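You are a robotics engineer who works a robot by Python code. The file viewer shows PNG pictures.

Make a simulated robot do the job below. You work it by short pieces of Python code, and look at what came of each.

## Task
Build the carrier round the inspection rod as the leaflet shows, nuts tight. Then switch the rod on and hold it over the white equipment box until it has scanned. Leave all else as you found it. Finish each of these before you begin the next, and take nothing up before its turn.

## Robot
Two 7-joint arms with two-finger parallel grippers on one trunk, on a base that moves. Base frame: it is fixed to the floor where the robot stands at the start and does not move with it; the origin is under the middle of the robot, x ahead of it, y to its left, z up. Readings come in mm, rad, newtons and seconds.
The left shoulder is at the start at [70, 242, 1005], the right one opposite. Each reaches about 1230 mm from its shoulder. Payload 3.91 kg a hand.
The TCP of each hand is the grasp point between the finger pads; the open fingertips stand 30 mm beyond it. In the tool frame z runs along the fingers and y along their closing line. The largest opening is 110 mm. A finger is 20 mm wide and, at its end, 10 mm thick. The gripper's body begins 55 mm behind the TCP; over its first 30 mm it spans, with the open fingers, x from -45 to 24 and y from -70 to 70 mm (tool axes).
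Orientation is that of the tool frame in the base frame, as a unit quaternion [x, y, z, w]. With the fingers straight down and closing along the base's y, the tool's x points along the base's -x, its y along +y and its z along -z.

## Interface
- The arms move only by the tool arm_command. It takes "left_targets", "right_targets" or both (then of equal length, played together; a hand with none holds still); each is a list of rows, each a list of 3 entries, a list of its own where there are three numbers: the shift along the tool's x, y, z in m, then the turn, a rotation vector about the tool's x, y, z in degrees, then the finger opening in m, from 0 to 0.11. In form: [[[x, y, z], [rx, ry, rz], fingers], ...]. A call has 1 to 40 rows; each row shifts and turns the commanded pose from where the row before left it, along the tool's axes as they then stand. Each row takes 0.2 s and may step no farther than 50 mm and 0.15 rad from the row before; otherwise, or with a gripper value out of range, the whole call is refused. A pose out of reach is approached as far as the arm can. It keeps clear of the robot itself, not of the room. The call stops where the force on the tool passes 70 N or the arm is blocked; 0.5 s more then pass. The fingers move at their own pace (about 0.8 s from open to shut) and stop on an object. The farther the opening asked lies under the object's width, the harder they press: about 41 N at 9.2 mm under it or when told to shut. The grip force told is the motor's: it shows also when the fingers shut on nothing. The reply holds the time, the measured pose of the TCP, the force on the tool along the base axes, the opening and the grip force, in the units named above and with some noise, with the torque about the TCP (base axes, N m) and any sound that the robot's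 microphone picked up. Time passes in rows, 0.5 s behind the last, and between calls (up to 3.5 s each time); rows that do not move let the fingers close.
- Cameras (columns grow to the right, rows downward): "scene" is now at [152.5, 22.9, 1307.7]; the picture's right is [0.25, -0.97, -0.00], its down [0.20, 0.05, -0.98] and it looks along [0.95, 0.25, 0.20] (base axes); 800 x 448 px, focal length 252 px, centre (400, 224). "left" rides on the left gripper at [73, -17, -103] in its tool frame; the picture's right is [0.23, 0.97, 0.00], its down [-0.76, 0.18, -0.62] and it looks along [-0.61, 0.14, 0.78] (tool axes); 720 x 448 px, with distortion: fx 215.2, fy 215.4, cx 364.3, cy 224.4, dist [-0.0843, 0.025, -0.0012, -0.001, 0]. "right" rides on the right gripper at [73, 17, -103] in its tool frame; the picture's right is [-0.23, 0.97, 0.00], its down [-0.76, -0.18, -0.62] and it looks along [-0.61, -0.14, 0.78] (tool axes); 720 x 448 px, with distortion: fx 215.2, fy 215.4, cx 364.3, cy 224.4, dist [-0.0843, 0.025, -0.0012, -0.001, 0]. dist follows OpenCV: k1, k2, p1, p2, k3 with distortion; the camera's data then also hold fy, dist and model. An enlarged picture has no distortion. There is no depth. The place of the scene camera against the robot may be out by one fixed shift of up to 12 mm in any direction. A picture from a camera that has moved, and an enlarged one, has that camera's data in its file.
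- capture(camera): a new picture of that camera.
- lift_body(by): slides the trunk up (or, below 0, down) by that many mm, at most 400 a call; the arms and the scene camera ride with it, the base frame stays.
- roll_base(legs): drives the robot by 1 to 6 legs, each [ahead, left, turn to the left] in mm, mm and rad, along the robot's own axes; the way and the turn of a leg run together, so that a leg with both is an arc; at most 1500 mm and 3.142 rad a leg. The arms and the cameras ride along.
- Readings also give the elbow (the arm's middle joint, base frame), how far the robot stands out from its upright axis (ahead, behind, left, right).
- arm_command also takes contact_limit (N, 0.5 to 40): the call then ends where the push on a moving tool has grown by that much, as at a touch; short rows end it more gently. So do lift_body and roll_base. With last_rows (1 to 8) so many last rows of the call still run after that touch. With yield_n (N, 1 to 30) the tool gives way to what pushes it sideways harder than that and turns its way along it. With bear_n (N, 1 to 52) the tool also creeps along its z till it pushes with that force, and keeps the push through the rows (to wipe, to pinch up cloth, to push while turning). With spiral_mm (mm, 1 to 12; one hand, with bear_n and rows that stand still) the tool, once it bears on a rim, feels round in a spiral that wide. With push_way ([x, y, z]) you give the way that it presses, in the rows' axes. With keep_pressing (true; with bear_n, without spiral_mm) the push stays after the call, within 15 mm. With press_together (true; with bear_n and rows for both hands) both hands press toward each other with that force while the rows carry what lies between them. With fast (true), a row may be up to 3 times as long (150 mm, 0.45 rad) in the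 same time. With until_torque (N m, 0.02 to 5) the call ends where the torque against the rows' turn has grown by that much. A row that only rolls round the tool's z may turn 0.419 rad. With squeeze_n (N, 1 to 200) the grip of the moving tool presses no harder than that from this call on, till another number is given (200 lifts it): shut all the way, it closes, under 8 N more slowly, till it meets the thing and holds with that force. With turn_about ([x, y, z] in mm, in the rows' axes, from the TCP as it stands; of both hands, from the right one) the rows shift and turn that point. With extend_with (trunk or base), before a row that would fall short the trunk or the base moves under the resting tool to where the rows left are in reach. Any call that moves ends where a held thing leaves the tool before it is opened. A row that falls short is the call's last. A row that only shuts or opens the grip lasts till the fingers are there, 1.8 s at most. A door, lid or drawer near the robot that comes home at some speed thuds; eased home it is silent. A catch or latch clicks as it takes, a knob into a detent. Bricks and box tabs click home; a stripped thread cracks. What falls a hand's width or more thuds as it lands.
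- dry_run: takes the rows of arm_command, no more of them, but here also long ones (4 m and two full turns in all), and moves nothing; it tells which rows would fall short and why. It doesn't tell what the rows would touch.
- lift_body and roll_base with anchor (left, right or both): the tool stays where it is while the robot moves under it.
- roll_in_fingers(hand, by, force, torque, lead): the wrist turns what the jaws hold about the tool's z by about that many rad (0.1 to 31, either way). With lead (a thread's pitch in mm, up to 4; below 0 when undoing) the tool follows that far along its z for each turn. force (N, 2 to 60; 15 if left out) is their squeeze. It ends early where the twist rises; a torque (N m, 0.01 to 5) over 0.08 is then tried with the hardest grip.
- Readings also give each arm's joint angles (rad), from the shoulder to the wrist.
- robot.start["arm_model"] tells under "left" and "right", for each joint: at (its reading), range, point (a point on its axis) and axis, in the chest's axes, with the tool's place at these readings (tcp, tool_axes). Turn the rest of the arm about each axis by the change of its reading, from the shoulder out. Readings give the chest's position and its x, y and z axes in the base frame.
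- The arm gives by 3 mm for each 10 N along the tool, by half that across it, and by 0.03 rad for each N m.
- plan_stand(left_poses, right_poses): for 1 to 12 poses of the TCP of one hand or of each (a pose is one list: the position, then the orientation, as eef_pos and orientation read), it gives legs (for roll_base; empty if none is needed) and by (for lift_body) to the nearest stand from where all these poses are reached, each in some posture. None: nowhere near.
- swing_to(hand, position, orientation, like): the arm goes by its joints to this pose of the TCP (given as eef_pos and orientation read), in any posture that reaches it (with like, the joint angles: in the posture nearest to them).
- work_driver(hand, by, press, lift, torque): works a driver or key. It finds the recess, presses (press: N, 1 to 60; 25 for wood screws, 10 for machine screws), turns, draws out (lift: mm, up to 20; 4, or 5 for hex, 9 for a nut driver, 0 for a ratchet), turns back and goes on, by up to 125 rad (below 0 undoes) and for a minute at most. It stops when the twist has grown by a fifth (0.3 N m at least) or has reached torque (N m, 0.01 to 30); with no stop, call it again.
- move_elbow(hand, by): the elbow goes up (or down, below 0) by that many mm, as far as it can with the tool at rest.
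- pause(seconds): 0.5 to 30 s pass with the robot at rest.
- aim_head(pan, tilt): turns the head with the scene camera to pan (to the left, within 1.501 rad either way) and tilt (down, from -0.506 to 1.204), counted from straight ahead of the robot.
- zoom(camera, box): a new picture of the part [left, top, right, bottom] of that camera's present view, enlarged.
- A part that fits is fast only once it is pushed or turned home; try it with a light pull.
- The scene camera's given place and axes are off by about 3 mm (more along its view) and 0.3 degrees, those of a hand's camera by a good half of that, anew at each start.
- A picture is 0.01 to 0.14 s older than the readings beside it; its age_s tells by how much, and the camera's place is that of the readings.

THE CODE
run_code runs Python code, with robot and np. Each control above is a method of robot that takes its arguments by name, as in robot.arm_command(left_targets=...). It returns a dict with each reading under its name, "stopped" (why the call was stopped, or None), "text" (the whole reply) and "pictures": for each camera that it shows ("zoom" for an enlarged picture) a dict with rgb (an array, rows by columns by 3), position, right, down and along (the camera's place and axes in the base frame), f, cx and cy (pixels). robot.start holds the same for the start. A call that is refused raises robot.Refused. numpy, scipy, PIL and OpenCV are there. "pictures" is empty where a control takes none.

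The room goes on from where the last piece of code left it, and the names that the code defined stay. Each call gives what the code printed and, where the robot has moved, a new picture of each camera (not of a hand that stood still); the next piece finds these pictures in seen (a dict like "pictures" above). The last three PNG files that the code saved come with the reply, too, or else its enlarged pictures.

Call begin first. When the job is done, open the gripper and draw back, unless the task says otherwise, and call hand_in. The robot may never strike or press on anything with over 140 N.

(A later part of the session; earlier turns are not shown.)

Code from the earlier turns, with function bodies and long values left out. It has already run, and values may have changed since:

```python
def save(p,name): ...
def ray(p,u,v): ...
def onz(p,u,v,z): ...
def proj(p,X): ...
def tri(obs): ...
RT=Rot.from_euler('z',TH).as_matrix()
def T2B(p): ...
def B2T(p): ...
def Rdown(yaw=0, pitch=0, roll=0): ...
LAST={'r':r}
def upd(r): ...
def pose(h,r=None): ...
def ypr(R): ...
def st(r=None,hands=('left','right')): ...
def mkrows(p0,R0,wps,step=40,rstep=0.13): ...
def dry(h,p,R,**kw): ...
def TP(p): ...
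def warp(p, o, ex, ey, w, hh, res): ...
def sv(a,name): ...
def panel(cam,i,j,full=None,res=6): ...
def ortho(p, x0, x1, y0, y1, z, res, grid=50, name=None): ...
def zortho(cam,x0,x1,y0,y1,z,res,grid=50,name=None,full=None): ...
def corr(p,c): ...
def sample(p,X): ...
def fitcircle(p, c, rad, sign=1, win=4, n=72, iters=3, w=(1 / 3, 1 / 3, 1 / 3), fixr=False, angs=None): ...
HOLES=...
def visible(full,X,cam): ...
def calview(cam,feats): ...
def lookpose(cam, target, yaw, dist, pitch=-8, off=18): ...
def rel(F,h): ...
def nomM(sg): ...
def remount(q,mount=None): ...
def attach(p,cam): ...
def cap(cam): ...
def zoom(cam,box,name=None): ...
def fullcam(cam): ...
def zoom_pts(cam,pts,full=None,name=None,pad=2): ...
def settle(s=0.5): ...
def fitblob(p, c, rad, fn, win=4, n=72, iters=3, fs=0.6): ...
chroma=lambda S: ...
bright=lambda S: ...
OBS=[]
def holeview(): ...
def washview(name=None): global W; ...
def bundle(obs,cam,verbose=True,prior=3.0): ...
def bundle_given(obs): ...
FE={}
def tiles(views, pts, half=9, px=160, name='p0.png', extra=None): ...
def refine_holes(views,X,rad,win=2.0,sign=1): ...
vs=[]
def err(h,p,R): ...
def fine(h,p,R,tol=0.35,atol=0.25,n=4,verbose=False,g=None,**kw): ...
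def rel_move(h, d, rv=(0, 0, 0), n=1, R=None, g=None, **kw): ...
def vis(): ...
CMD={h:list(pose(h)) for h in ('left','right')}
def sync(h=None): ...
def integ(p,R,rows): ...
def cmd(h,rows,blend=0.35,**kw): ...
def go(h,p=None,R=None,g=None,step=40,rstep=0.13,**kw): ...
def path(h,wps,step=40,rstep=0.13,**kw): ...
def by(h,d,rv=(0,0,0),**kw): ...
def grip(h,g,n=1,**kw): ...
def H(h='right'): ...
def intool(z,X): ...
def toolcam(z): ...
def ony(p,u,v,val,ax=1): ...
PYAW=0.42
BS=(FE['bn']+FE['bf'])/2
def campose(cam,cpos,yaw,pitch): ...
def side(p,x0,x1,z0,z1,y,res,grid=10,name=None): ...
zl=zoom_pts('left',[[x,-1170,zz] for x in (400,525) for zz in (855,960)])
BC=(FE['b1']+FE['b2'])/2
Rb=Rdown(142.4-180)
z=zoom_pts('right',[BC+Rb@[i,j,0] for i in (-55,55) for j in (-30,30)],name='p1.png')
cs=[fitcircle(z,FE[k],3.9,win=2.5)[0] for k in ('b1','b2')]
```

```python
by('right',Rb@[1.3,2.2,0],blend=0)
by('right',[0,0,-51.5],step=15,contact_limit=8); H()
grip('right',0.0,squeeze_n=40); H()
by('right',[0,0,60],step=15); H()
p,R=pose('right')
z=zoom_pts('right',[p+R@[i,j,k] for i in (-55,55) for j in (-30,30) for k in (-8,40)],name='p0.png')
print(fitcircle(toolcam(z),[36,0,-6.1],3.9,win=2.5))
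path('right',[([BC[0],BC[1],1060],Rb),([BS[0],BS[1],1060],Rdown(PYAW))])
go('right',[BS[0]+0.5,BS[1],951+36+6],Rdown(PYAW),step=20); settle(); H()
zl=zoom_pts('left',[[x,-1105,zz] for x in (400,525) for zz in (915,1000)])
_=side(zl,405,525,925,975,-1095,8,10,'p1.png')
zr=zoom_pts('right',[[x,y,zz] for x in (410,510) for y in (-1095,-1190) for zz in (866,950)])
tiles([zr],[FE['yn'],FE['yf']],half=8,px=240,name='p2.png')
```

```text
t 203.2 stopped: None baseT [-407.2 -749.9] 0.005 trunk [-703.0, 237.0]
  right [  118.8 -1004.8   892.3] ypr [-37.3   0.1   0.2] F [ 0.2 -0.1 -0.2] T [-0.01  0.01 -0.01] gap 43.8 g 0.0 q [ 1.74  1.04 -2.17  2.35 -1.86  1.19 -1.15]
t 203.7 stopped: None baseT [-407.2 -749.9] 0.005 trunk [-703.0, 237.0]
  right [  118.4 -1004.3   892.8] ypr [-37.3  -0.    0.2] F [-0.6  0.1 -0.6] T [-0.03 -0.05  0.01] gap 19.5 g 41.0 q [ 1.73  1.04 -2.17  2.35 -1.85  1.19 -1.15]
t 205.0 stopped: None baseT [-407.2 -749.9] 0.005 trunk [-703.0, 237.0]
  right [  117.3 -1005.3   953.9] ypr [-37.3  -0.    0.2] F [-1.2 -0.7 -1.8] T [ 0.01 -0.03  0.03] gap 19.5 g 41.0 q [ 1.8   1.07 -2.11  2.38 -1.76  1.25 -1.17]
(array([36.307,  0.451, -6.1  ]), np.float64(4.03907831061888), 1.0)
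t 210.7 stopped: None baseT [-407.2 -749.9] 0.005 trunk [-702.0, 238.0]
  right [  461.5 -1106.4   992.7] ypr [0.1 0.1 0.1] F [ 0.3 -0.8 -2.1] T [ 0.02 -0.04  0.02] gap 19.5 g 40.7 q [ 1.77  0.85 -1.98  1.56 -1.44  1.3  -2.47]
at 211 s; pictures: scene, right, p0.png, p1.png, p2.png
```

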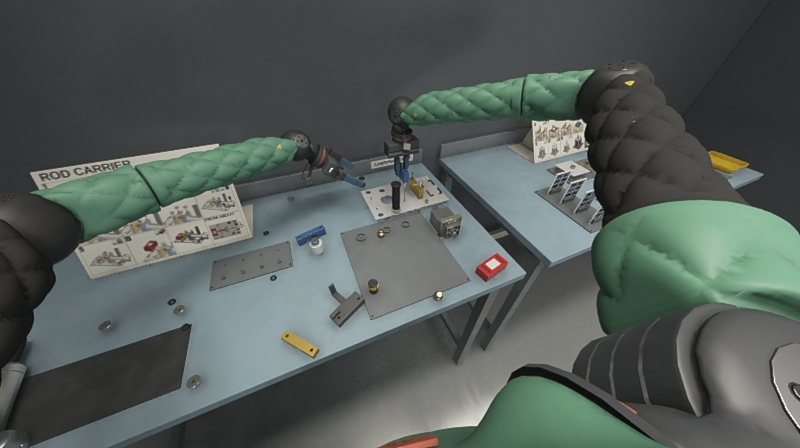

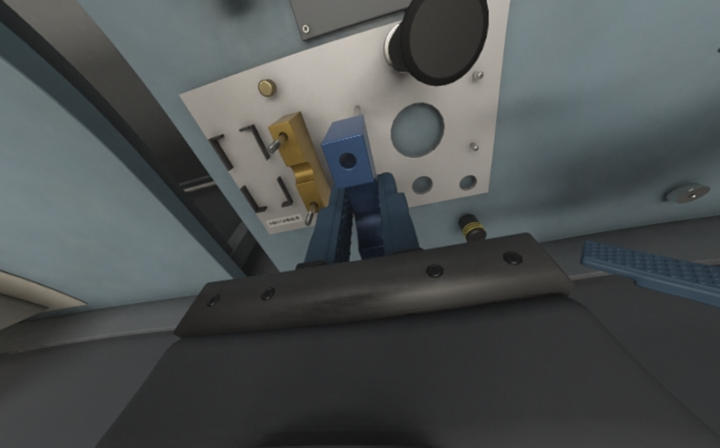

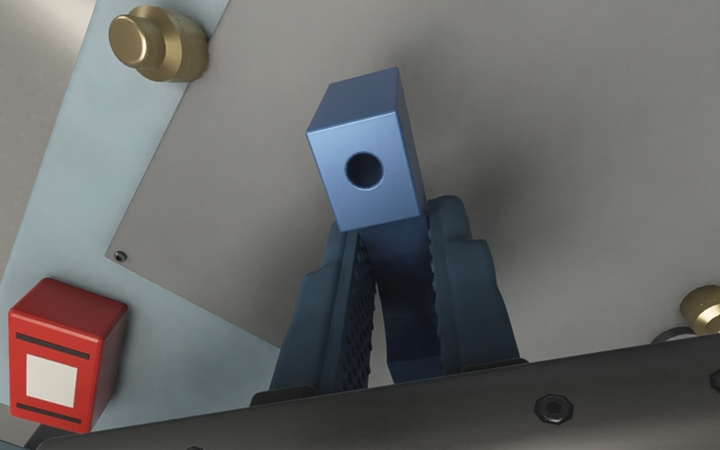

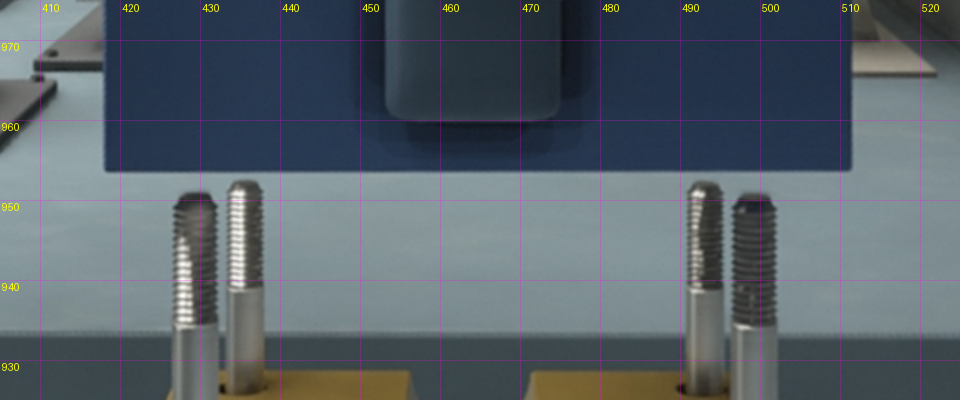

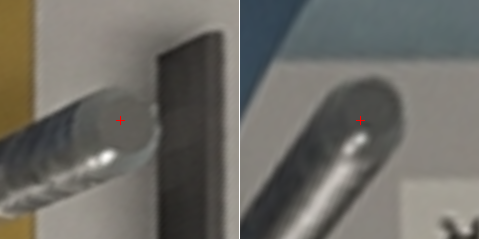

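```python
by('right',[-0.3,0.7,0],rv=(0,0,0.2),blend=0)
by('right',[0,0,-14],step=4,contact_limit=5,blend=0); H()
def lower(h,zmin,lim=8,step=5,tries=5,flat=None):
    # go down to zmin; after a stop by a side rub ease away from it and go on
    for i in range(tries):
        d=zmin-CMD[h][0][2]
        r=by(h,[0,0,d],step=step,contact_limit=lim,blend=0)
        F=np.array(r[h+'_ft_force'])@RT; H(h)
        if not r['stopped'] or F[2]>3 or (flat is not None and pose(h)[0][2]<flat): break
        by(h,[F[0]*0.15,F[1]*0.15,0],blend=0)
    return r
if not LAST['r']['stopped']:
    lower('right',897.5,flat=901.5)
```

```text
t 213.0 stopped: None baseT [-407.2 -749.9] 0.005 trunk [-702.0, 238.0]
  right [  461.6 -1105.9   980.5] ypr [0.5 0.1 0.2] F [-0.   0.6 -1.7] T [ 0.02 -0.01 -0.01] gap 19.5 g 40.9 q [ 1.75  0.85 -1.98  1.56 -1.45  1.29 -2.48]
  > stopped in row 17 (right hand): the force on the tool changed by as much as was asked; the commanded pose now lies on the row's line, as far along as the tool got
STOP: stopped in row 17 (right hand): the force on the tool changed by as much as was asked; the commanded pose now lies on the row's line, as far along as the tool got
t 217.3 stopped: stopped in row 17 (right hand): the force on the tool changed by as much as was asked; the commanded pose now lies on the row's line, as far along as the tool got baseT [-407.2 -749.9] 0.005 trunk [-701.0, 239.0]
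  right [  463.4 -1105.2   901.9] ypr [0.5 0.1 0.2] F [-0.1 -0.6  2. ] T [-0.06  0.15  0.04] gap 19.5 g 41.3 q [ 1.66  0.82 -2.    1.52 -1.49  1.2  -2.48]
t 218.0 stopped: None baseT [-407.2 -749.9] 0.005 trunk [-701.0, 239.0]
  right [  461.  -1104.6   901.4] ypr [0.5 0.1 0.2] F [ 1.3 -1.7  7.1] T [-0.07  0.29  0.07] gap 19.5 g 41.4 q [ 1.66  0.82 -2.    1.52 -1.49  1.2  -2.48]
at 218 s; pictures: scene, right
```

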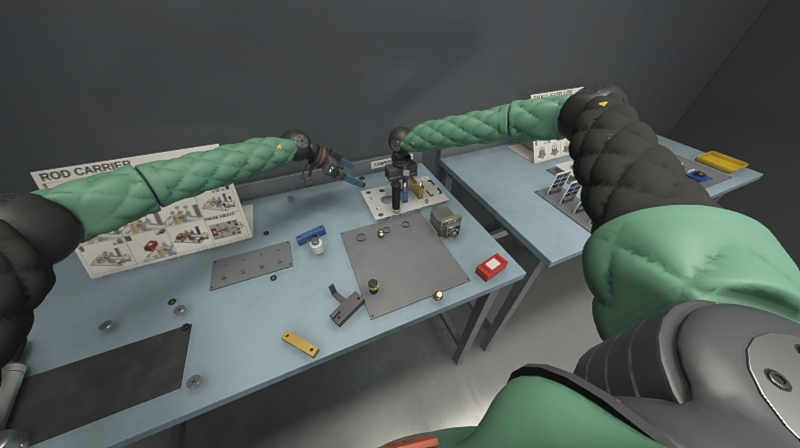

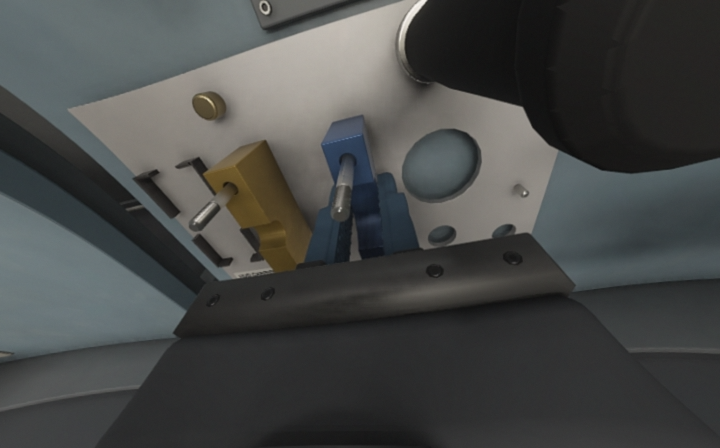

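```python
grip('right',0.036); H()
by('right',[0,0,60],step=20); by('right',[0,0,90],g=0.11)
settle()
zl=zoom_pts('left',[[x,-1105,zz] for x in (400,525) for zz in (855,960)])
_=side(zl,405,525,855,960,-1095,4,10,'p0.png')
EV=[]
for yaw,pitch,off,dist in [(0,0,16,230),(-100,0,16,230)]:
    p,R=lookpose('right',[95,-785,875],yaw,dist,pitch,off); p[2]=max(p[2],990)
    if not EV: go('right',[250,-950,1060],R)
    go('right',p,R); settle()
    z=zoom_pts('right',[[x,y,zz] for x in (35,160) for y in (-735,-840) for zz in (853,900)],name=f'p{len(EV)+1}.png')
    EV.append(z); H()
```

```text
t 219.0 stopped: None baseT [-407.2 -749.9] 0.005 trunk [-701.0, 239.0]
  right [  461.  -1104.2   901.2] ypr [ 0.5 -0.1  0.2] F [0.  0.7 0.1] T [ 0.03 -0.   -0.01] gap 35.5 g 0.1 q [ 1.66  0.82 -2.    1.52 -1.49  1.2  -2.48]
t 226.7 stopped: None baseT [-407.2 -749.9] 0.005 trunk [-701.0, 239.0]
  right [  79.2 -782.   989.9] ypr [ 0.1 -0.   0. ] F [ 0.2 -0.6 -0.5] T [ 0.    0.01 -0.02] gap 109.6 g 0.1 q [ 1.77  0.57 -1.95  2.37 -1.66  1.26 -1.35]
t 230.5 stopped: None baseT [-407.2 -749.9] 0.005 trunk [-708.0, 232.0]
  right [ 100.5 -771.5  987.4] ypr [-100.1    0.2    0.1] F [-0.6 -0.7  0.1] T [ 0.03 -0.01 -0.02] gap 109.6 g 0.2 q [ 1.73  0.56 -1.92  2.32 -1.66  1.3   0.37]
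at 230 s; pictures: scene, right, p0.png, p1.png, p2.png
```

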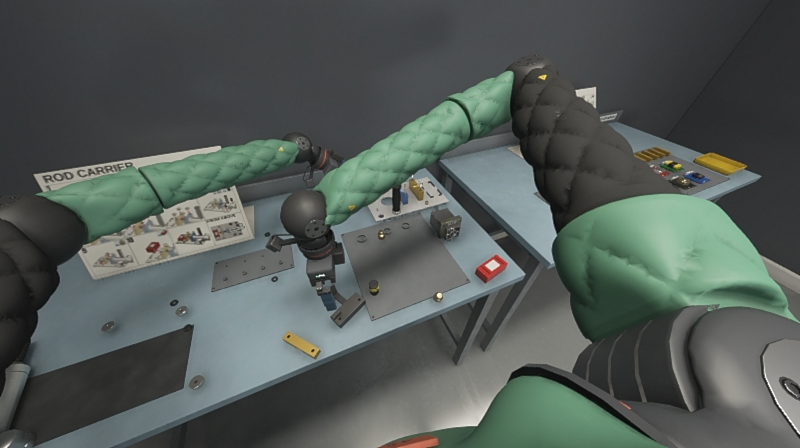

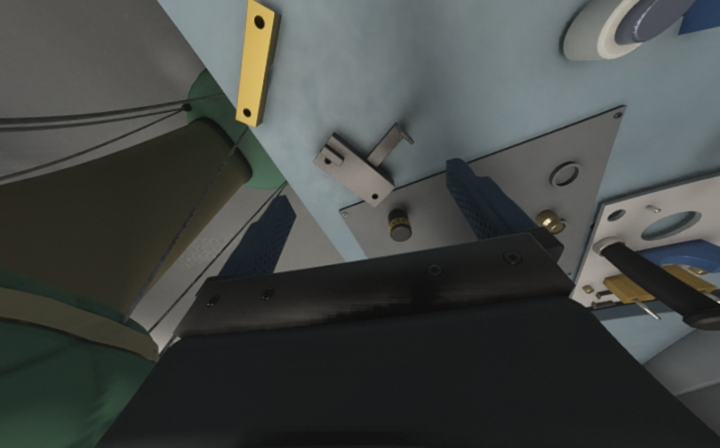

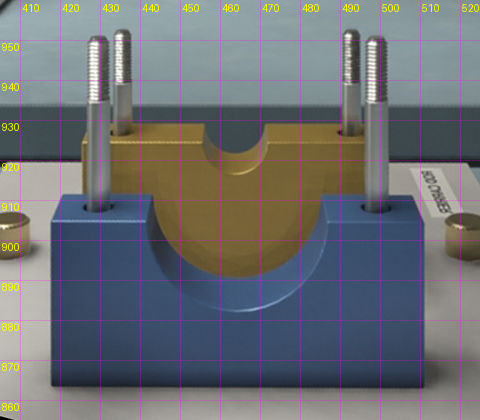

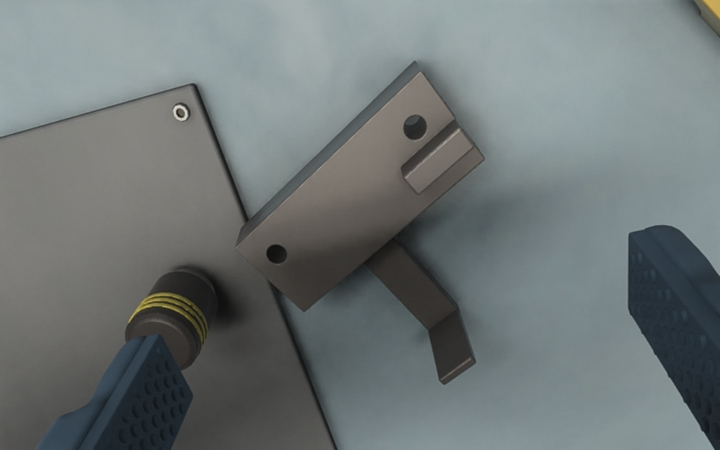

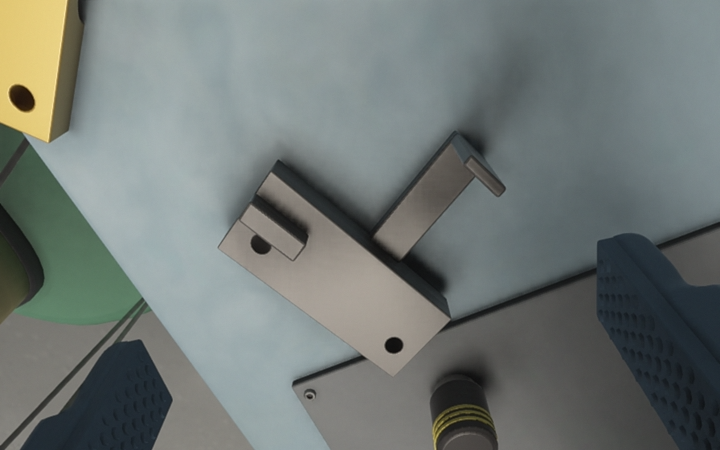

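```python
A,B=EV
E={}
for k,ob in {'h1':[(A,415.5,127),(B,261,244)],'h2':[(A,277,253.5),(B,394,345)],'c1':[(A,420,71),(B,218,246)],'c2':[(A,235,246),(B,393,375)],'c3':[(A,304,312),(B,451,318)],'c4':[(A,485,158),(B,272,171)],
  'l1':[(A,402,177),(B,293,260)],'l2':[(A,417,194),(B,306,245)],'l3':[(A,474,146),(B,252,202)],'t1':[(A,443,384),(B,504,192)],'t2':[(A,476,361),(B,470,157)],'bot1':[(A,415,61),(B,236,226)],'mat':[(A,181,112),(B,310,395)]}.items():
    X,e=tri(ob); E[k]=X; print(k,X.round(2),e)
E['h2'],e,rr=refine_holes(EV,E['h2'],3.5); print(E['h2'],e,rr)
print(fitcircle(A,E['h1'],3.5,win=2))
d=E['h2']-E['h1']; print(np.linalg.norm(d),np.degrees(np.arctan2(d[1],d[0])))
# the pins on the plate
for v in [remount(o[1]) for o in OBS if o[0]=='big'][4:]: pass
A2,B2,C2=vs[4:]
print(tri([(A2,442,160),(B2,461,175),(C2,393,134)]),tri([(A2,464.5,315),(B2,483,323),(C2,470,263)]))
```

```text
h1 [  59.09 -769.07  871.64] [0.13, 0.13]
h2 [  89.28 -827.92  874.97] [0.12, 0.12]
c1 [  43.43 -764.05  870.18] [0.21, 0.21]
c2 [  83.22 -842.21  874.26] [0.07, 0.07]
c3 [ 114.95 -825.74  874.52] [0.07, 0.07]
c4 [  74.96 -747.91  869.25] [0.3, 0.3]
l1 [  70.4  -776.02  882.35] [0.24, 0.24]
l2 [  77.16 -772.57  882.33] [0.06, 0.06]
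l3 [  66.74 -751.74  881.27] [0.24, 0.24]
t1 [ 145.76 -776.86  897.21] [0.0, 0.0]
t2 [ 139.08 -762.97  895.88] [0.07, 0.07]
bot1 [  44.59 -765.85  845.2 ] [0.66, 0.66]
mat [  39.02 -847.9   857.66] [0.13, 0.13]
[  89.293 -827.918  875.409] [0.05, 0.05] 3.86
(array([  59.097, -769.142,  871.639]), np.float64(3.880986594068093), 1.0)
66.25590852685653 -62.82942491641014
(array([ 421.593, -993.169,  875.972]), [0.53, 0.16, 0.42]) (array([ 486.844, -992.595,  877.232]), [0.41, 0.16, 0.5])
at 230 s; pictures: none, as the robot has not moved
```

```python
by('left',[-8,140,-30])
u=(E['h2']-E['h1']); u[2]=3.7; u/=np.linalg.norm(u)
w=np.array([-u[1],u[0],0]); w/=np.linalg.norm(w); n=np.cross(u,w); print(u,w,n)
Re=np.stack([-u,w,-n],1); print(ypr(Re))
EC=(E['h1']+E['h2'])/2
pe=EC+24*u+5.9*w+16.5*n; print(pe)
go('right',pe+n*60,Re,g=0.056); settle(); H()
z=zoom_pts('right',[[x,y,zz] for x in (35,160) for y in (-735,-840) for zz in (853,900)],name='p0.png')
cs=[fitcircle(z,E[k],3.9,win=2.5) for k in ('h1','h2')]
print(cs,[intool(z,c[0]) for c in cs])
```

```text
[ 0.456 -0.888  0.056] [0.89  0.457 0.   ] [-0.026  0.05   0.998]
[-62.829   3.201   0.   ]
[  89.96  -816.298  891.339]
t 234.5 stopped: None baseT [-407.2 -749.9] 0.005 trunk [-707.0, 233.0]
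  right [  88.6 -811.4  951. ] ypr [-63.    3.3  -0.1] F [ 0.   0.3 -0.2] T [-0.   -0.01 -0.02] gap 56.0 g 0.0 q [ 1.72  0.61 -2.    2.37 -1.76  1.3  -0.27]
[(array([  59.458, -768.601,  871.639]), np.float64(3.9823512329384596), 1.0), (array([  89.655, -827.569,  875.409]), np.float64(3.8411307438188755), 1.0)] [array([55.897, -6.418, 76.25 ]), array([-10.46 ,  -6.329,  76.339])]
at 235 s; pictures: scene, right, left, p0.png
```

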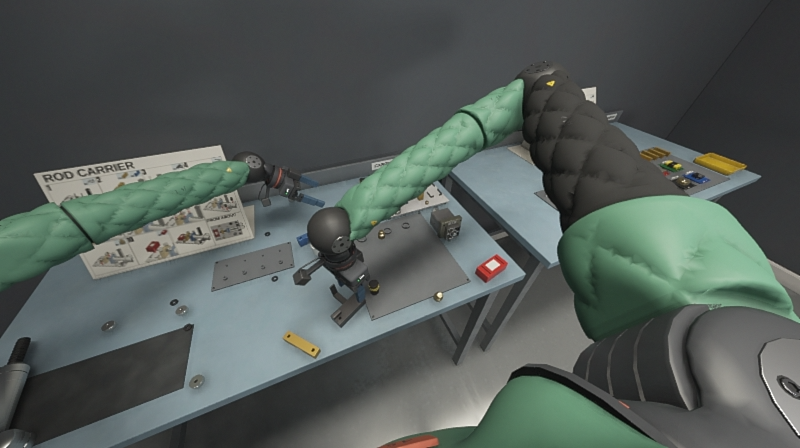

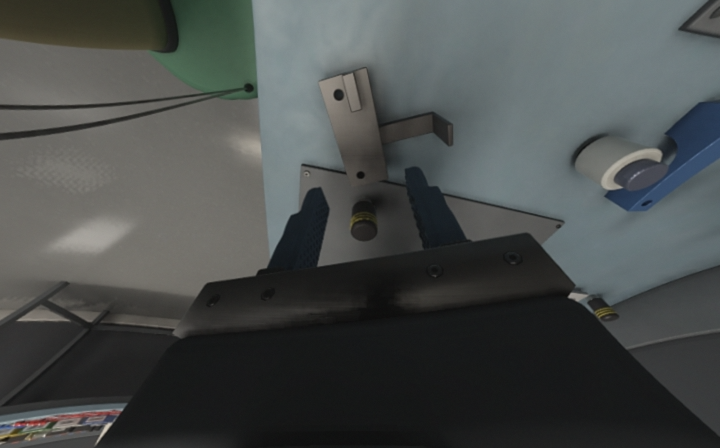

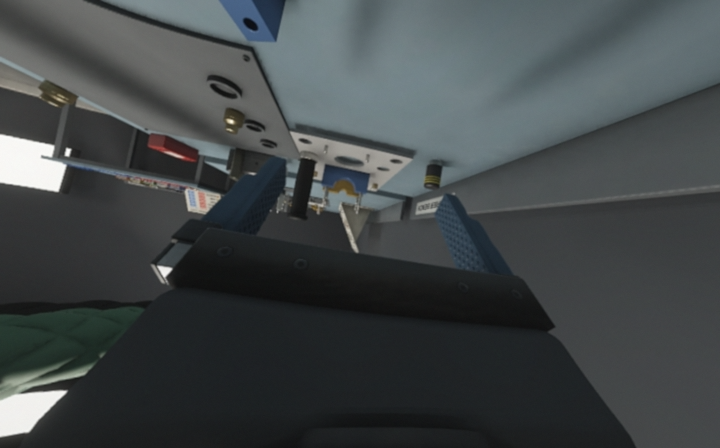

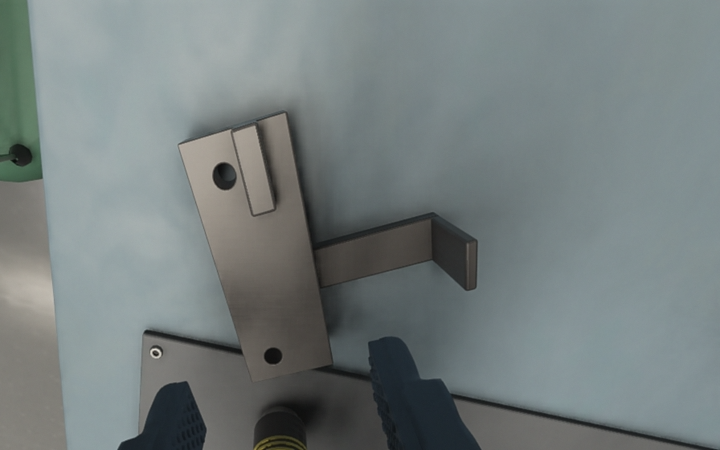

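```python
print([intool(z,onz(z,*uv,862)).round(1) for uv in [(322,287),(313,249)]])
by('right',Re@[-0.8,-0.4,59.5],step=12,contact_limit=6); H()
grip('right',0.0,squeeze_n=45); H()
by('right',[0,0,50],step=12); H()
p,R=pose('right')
z=zoom_pts('right',[p+R@[i,j,k] for i in (-25,72) for j in (-25,65) for k in (0,35)],name='p0.png')
q=toolcam(z); print(fitcircle(q,[56.7,-6,16.7],3.9,win=2.5))
```

```text
[array([ 8.8, 18.7, 88.6]), array([24.1, 17.9, 87.7])]
t 237.4 stopped: None baseT [-407.2 -749.9] 0.005 trunk [-707.0, 233.0]
  right [  89.  -817.2  892.4] ypr [-63.1   3.2  -0.1] F [ 0.5 -0.2 -0.6] T [ 0.01 -0.01  0.03] gap 56.0 g 0.1 q [ 1.65  0.6  -2.06  2.33 -1.87  1.26 -0.26]
t 238.2 stopped: None baseT [-407.2 -749.9] 0.005 trunk [-702.0, 238.0]
  right [  89.6 -816.8  892.1] ypr [-63.1   3.2  -0.2] F [0.6 0.5 0.4] T [-0.03  0.02  0.07] gap 35.4 g 41.1 q [ 1.65  0.6  -2.06  2.33 -1.87  1.26 -0.26]
t 240.4 stopped: None baseT [-407.2 -749.9] 0.005 trunk [-702.0, 238.0]
  right [  89.6 -817.   940.4] ypr [-63.1   3.3  -0.2] F [ 1.4 -0.1 -2.9] T [-0.04  0.03 -0.01] gap 35.4 g 41.6 q [ 1.71  0.61 -2.02  2.36 -1.78  1.29 -0.27]
(array([58.146, -6.248, 16.7  ]), np.float64(4.064580144808497), 1.0)
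at 240 s; pictures: scene, right, p0.png
```

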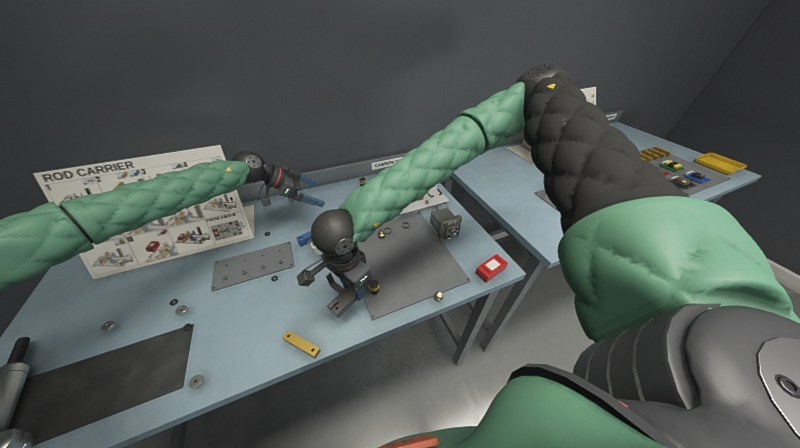

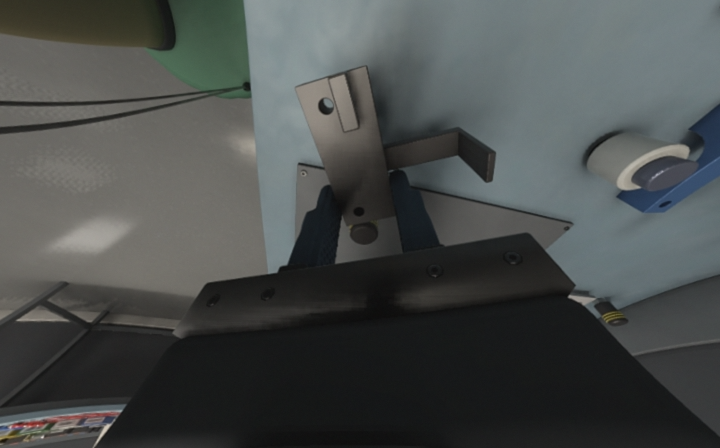

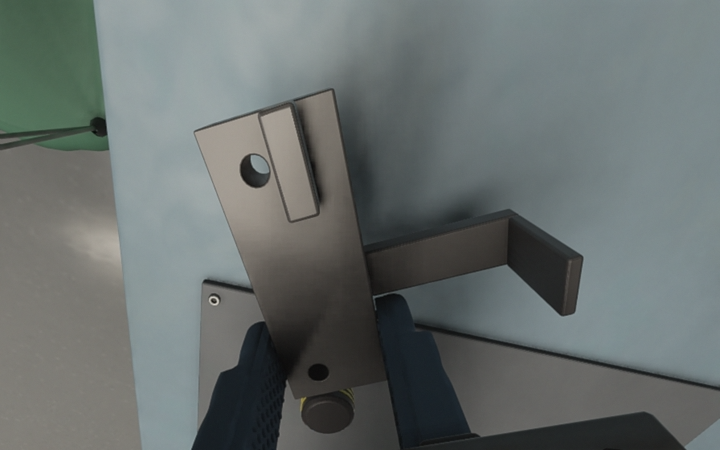

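```python
for k,uv in dict(c1=(195,131),c4=(333,88),c2=(295,398),c3=(387,380)).items(): print(k,onz(q,*uv,16.7).round(2))
h1=fitcircle(q,[58.1,-6,16.7],3.9,win=2)[0]; h2=fitcircle(q,[-8,-6,16.7],3.9,win=2.5)[0]; print(h1,h2)
PIN=(np.array([421.3,-993.1,876.7])+np.array([487,-992.6,876.7]))/2
Rp=Rdown(PYAW)
hc=(h1+h2)/2; hc[2]=33.5
pt=PIN-Rp@hc; print(pt)
path('right',[([90,-817,1040],Re),([300,-930,1050],Rdown(-30)),([pt[0],pt[1],1050],Rp)])
go('right',pt+[0,0,8],Rp,step=25); settle(); st()
zl=zoom_pts('left',[[x,-980,zz] for x in (395,515) for zz in (855,920)],name='p2.png')
_=side(zl,400,510,855,915,-969,8,10,'p0.png')
zr=zoom_pts('right',[[x,y,zz] for x in (375,545) for y in (-940,-1070) for zz in (866,890)],name='p1.png')
for k,c in dict(a=[534.654,-994.223,863.2],b=[526.013,-1049.156,863.2],big=[462.018,-1049.73,863.5],c=[389.08,-995.289,863.1]).items():
    FE['H'+k]=np.array(c); print(k,fitblob(zr,c,HOLES[k][1],chroma,win=3),c)
```

```text
c1 [ 69.98 -17.94  16.7 ]
c4 [70.33 17.54 16.7 ]
c2 [-18.28 -17.76  16.7 ]
c3 [-17.82  17.81  16.7 ]
[58.146 -6.246 16.7  ] [-8.705 -6.051 16.7  ]
[ 478.825 -986.52   910.2  ]
t 247.3 stopped: None baseT [-407.2 -749.9] 0.005 trunk [-702.0, 238.0]
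  left [ 471.6 -789.8  973.8] ypr [-90.   50.2   0.1] F [-0.8  0.3  0.2] T [0.   0.02 0.02] gap 110.2 g 0.1 q [ 1.41  0.53 -1.6   1.47 -1.03  0.79  2.19]
  right [ 480.4 -987.4  916.9] ypr [ 0.7 -0.  -0.3] F [-0.5  0.1 -1.9] T [-0.02 -0.05  0.  ] gap 35.4 g 41.2 q [ 1.63  0.68 -1.92  1.5  -1.51  1.26 -2.34]
a (array([ 533.617, -993.89 ,  863.2  ]), np.float64(7.956558132204436), 0.247669625960932) [534.654, -994.223, 863.2]
b (array([  524.919, -1048.188,   863.2  ]), np.float64(12.640934317844597), 0.61697009236377) [526.013, -1049.156, 863.2]
big (array([  461.728, -1050.325,   863.5  ]), np.float64(27.391321108844274), 0.1863639155755749) [462.018, -1049.73, 863.5]
c (array([ 388.926, -995.367,  863.1  ]), np.float64(9.984185236084024), 0.09870470023085919) [389.08, -995.289, 863.1]
at 247 s; pictures: scene, right, p2.png, p0.png, p1.png
```

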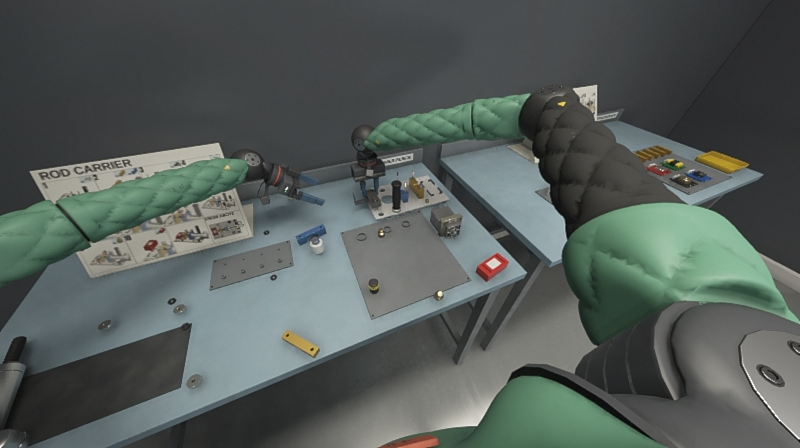

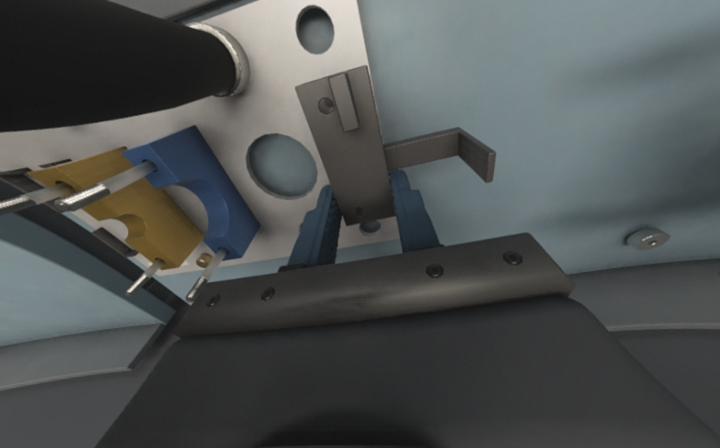

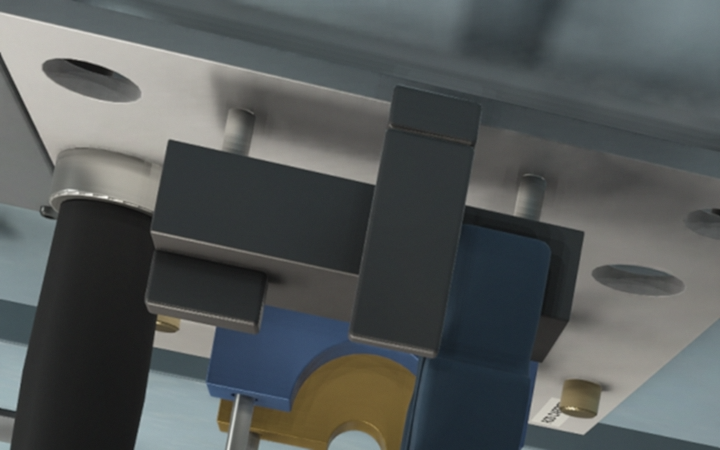

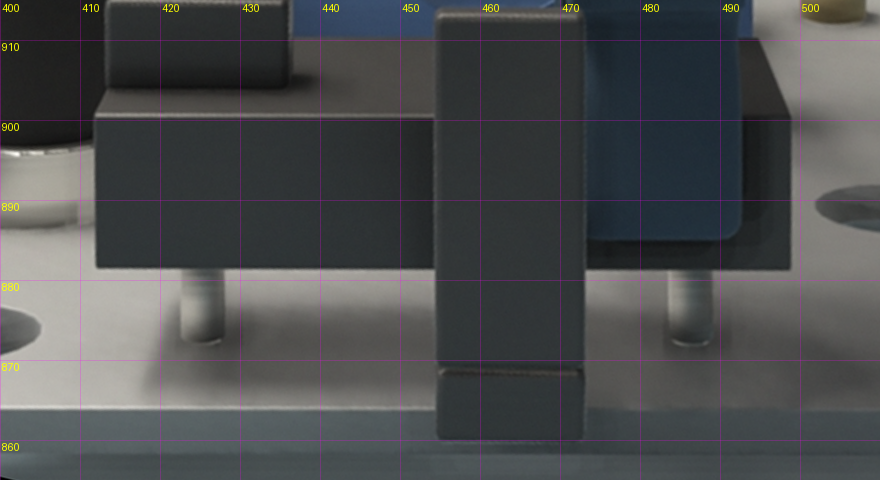

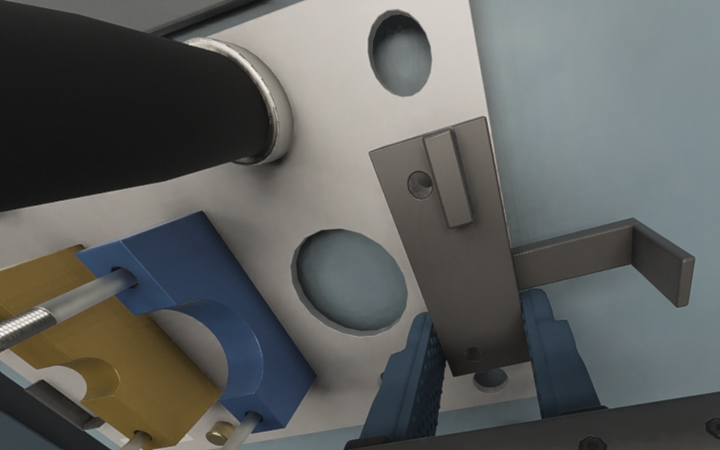

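```python
by('right',[0.3,0.6,0],blend=0)
lower('right',897.5,lim=7,step=3,flat=902)
zl=zoom_pts('left',[[x,-980,zz] for x in (395,515) for zz in (855,920)])
_=side(zl,400,510,855,915,-969,8,10,'p0.png')
```

```text
> stopped in row 7 (right hand): the force on the tool changed by as much as was asked; the commanded pose now lies on the row's line, as far along as the tool got
STOP: stopped in row 7 (right hand): the force on the tool changed by as much as was asked; the commanded pose now lies on the row's line, as far along as the tool got
t 250.1 stopped: stopped in row 7 (right hand): the force on the tool changed by as much as was asked; the commanded pose now lies on the row's line, as far along as the tool got baseT [-407.2 -749.9] 0.005 trunk [-708.0, 232.0]
  right [ 481.2 -985.9  901.4] ypr [ 0.5 -0.1  0.2] F [ 0.8 -0.7  0.4] T [ 0.01 -0.14 -0.05] gap 35.3 g 41.0 q [ 1.6   0.67 -1.92  1.48 -1.52  1.24 -2.35]
at 250 s; pictures: scene, right, p0.png
```

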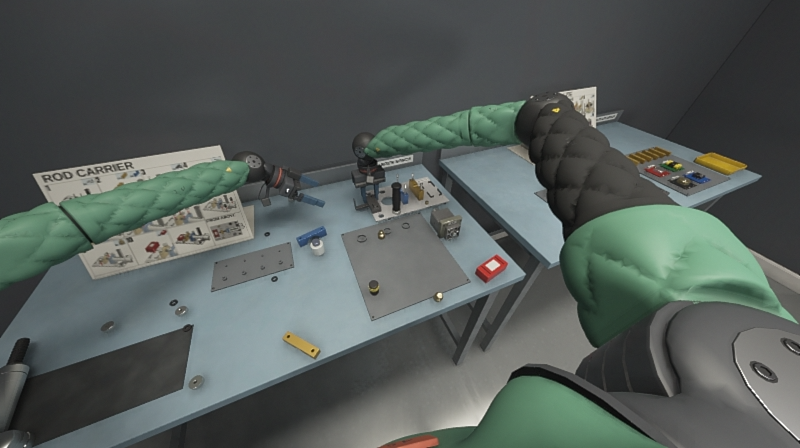

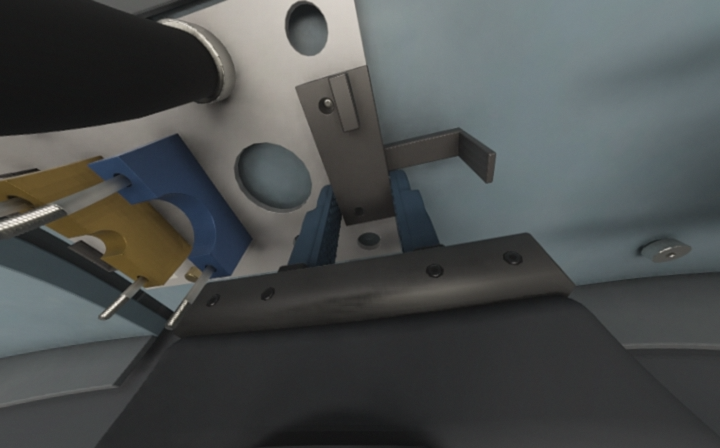

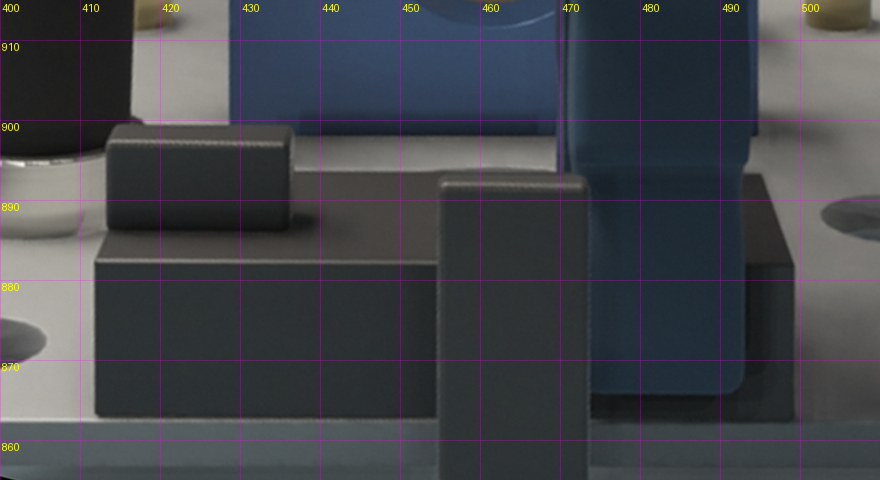

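```python
grip('right',0.05); H()
by('right',[0,0,50],step=20); by('right',[0,0,100],g=0.11)
go('right',[470,-1040,1070],Rdown(0,0)); settle()
_,PL=zortho('right',370,560,-1200,-910,885,3.5,20,'p0.png')
path('left',[([400,-720,1080],Rdown(-90,25)),([200,-450,1100],Rdown(-90,0))])
RV=[]
for yaw,pitch,off,dist in [(-90,0,18,290),(-180,0,18,290)]:
    p,R=lookpose('left',[160,-115,890],yaw,dist,pitch,off)
    go('left',p,R); settle()
    z=zoom_pts('left',[[x,y,zz] for x in (20,310) for y in (-60,-195) for zz in (853,900)],name=f'p{len(RV)+1}.png')
    RV.append(z); H('left')
```

```text
t 250.7 stopped: None baseT [-407.2 -749.9] 0.005 trunk [-708.0, 232.0]
  right [ 481.3 -986.3  901.5] ypr [ 0.5 -0.2  0.3] F [ 0.1  0.1 -0.2] T [0.03 0.01 0.02] gap 50.5 g 0.1 q [ 1.6   0.67 -1.92  1.48 -1.52  1.24 -2.35]
t 261.5 stopped: None baseT [-407.2 -749.9] 0.005 trunk [-700.0, 240.0]
  left [ 154.4  -87.8 1056.6] ypr [-89.9   0.2   0.1] F [-0.3 -0.7 -0.8] T [0.02 0.03 0.  ] gap 110.2 g 0.0 q [ 1.96  1.65 -1.93  1.97 -1.59  1.59  1.9 ]
t 265.0 stopped: None baseT [-407.2 -749.9] 0.005 trunk [-699.0, 241.0]
  left [ 188.3 -109.2 1056.5] ypr [179.9   0.1  -0.2] F [-0.1  0.8  0.3] T [-0.01 -0.01 -0.02] gap 110.2 g 0.0 q [ 1.83  1.57 -1.83  1.94 -1.58  1.56  0.37]
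at 265 s; pictures: scene, right, left, p0.png, p1.png, p2.png
```

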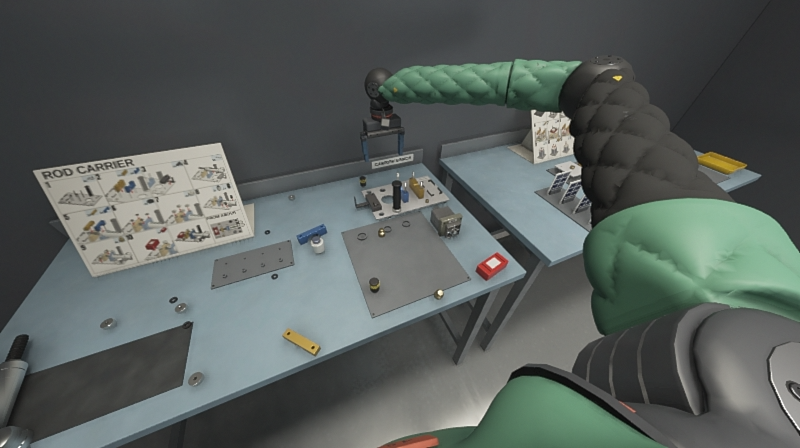

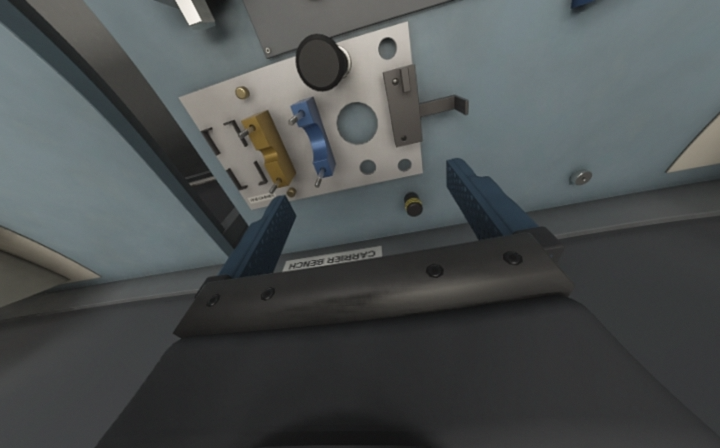

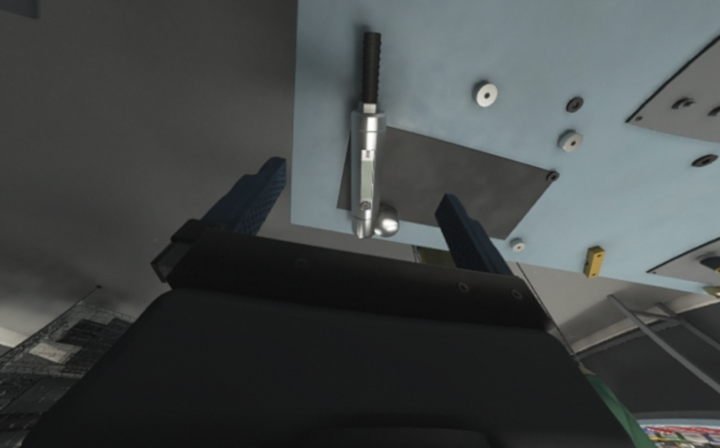

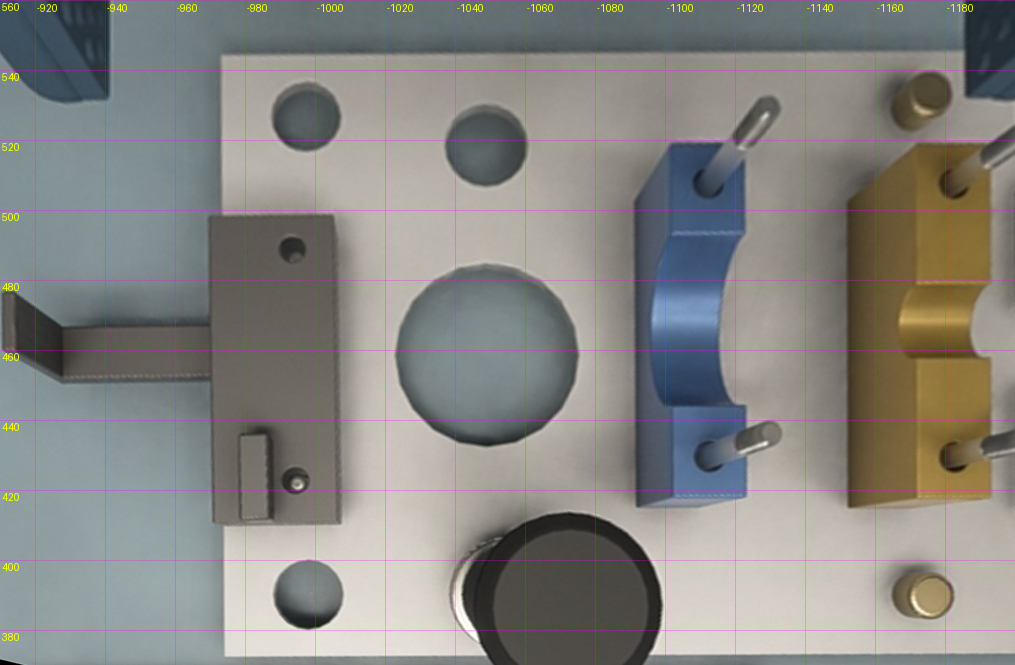

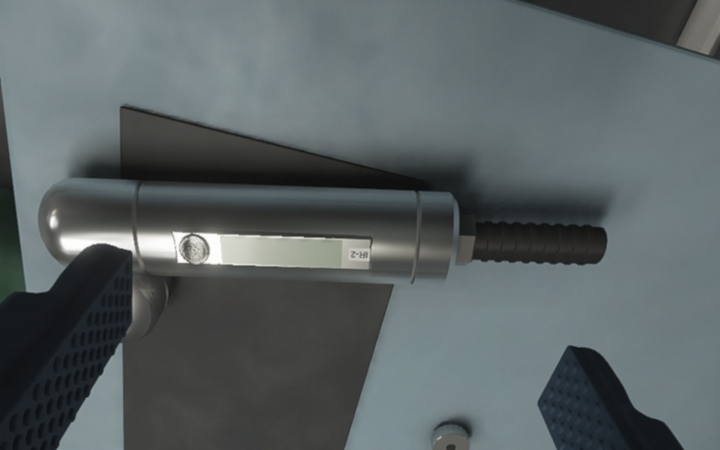

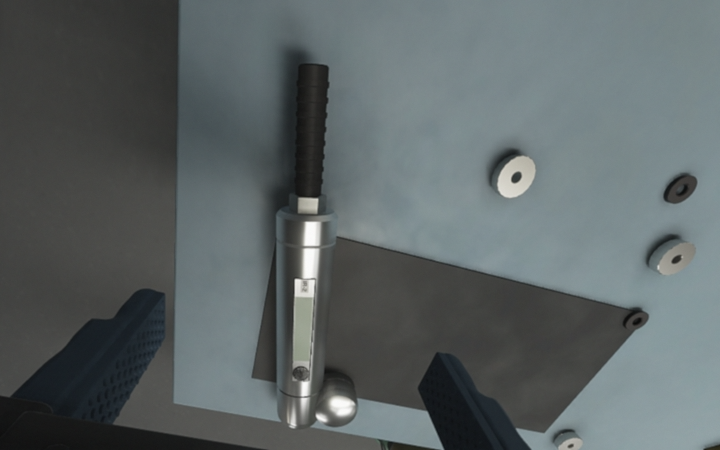

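```python
for yaw,pitch,off,dist in [(-270,0,18,290),(-355,10,14,280)]:
    p,R=lookpose('left',[150,-125,890],yaw,dist,pitch,off)
    go('left',p,R); settle()
    z=zoom_pts('left',[[x,y,zz] for x in (20,310) for y in (-60,-195) for zz in (853,900)],name=f'p{len(RV)-2}.png')
    RV.append(z); H('left')
z=zoom_pts('left',[[x,y,zz] for x in (20,140) for y in (-90,-195) for zz in (853,900)],name='p2.png'); RH=z
```

```text
t 268.5 stopped: None baseT [-407.2 -749.9] 0.005 trunk [-699.0, 241.0]
  left [ 153.7 -153.5 1058.1] ypr [89.9  0.   0.1] F [ 0.6 -0.4  0.2] T [ 0.03 -0.01  0.02] gap 110.2 g 0.1 q [ 1.74  1.6  -1.73  2.07 -1.58  1.57 -1.11]
t 271.9 stopped: None baseT [-407.2 -749.9] 0.005 trunk [-699.0, 241.0]
  left [  84.  -140.1 1030.2] ypr [ 5.1  9.9 -0.2] F [-0.5 -0.2 -0.3] T [ 0.01 -0.01  0.02] gap 110.2 g 0.1 q [ 1.77  1.81 -1.8   2.23 -1.72  1.41 -2.62]
at 272 s; pictures: scene, left, p0.png, p1.png, p2.png
```

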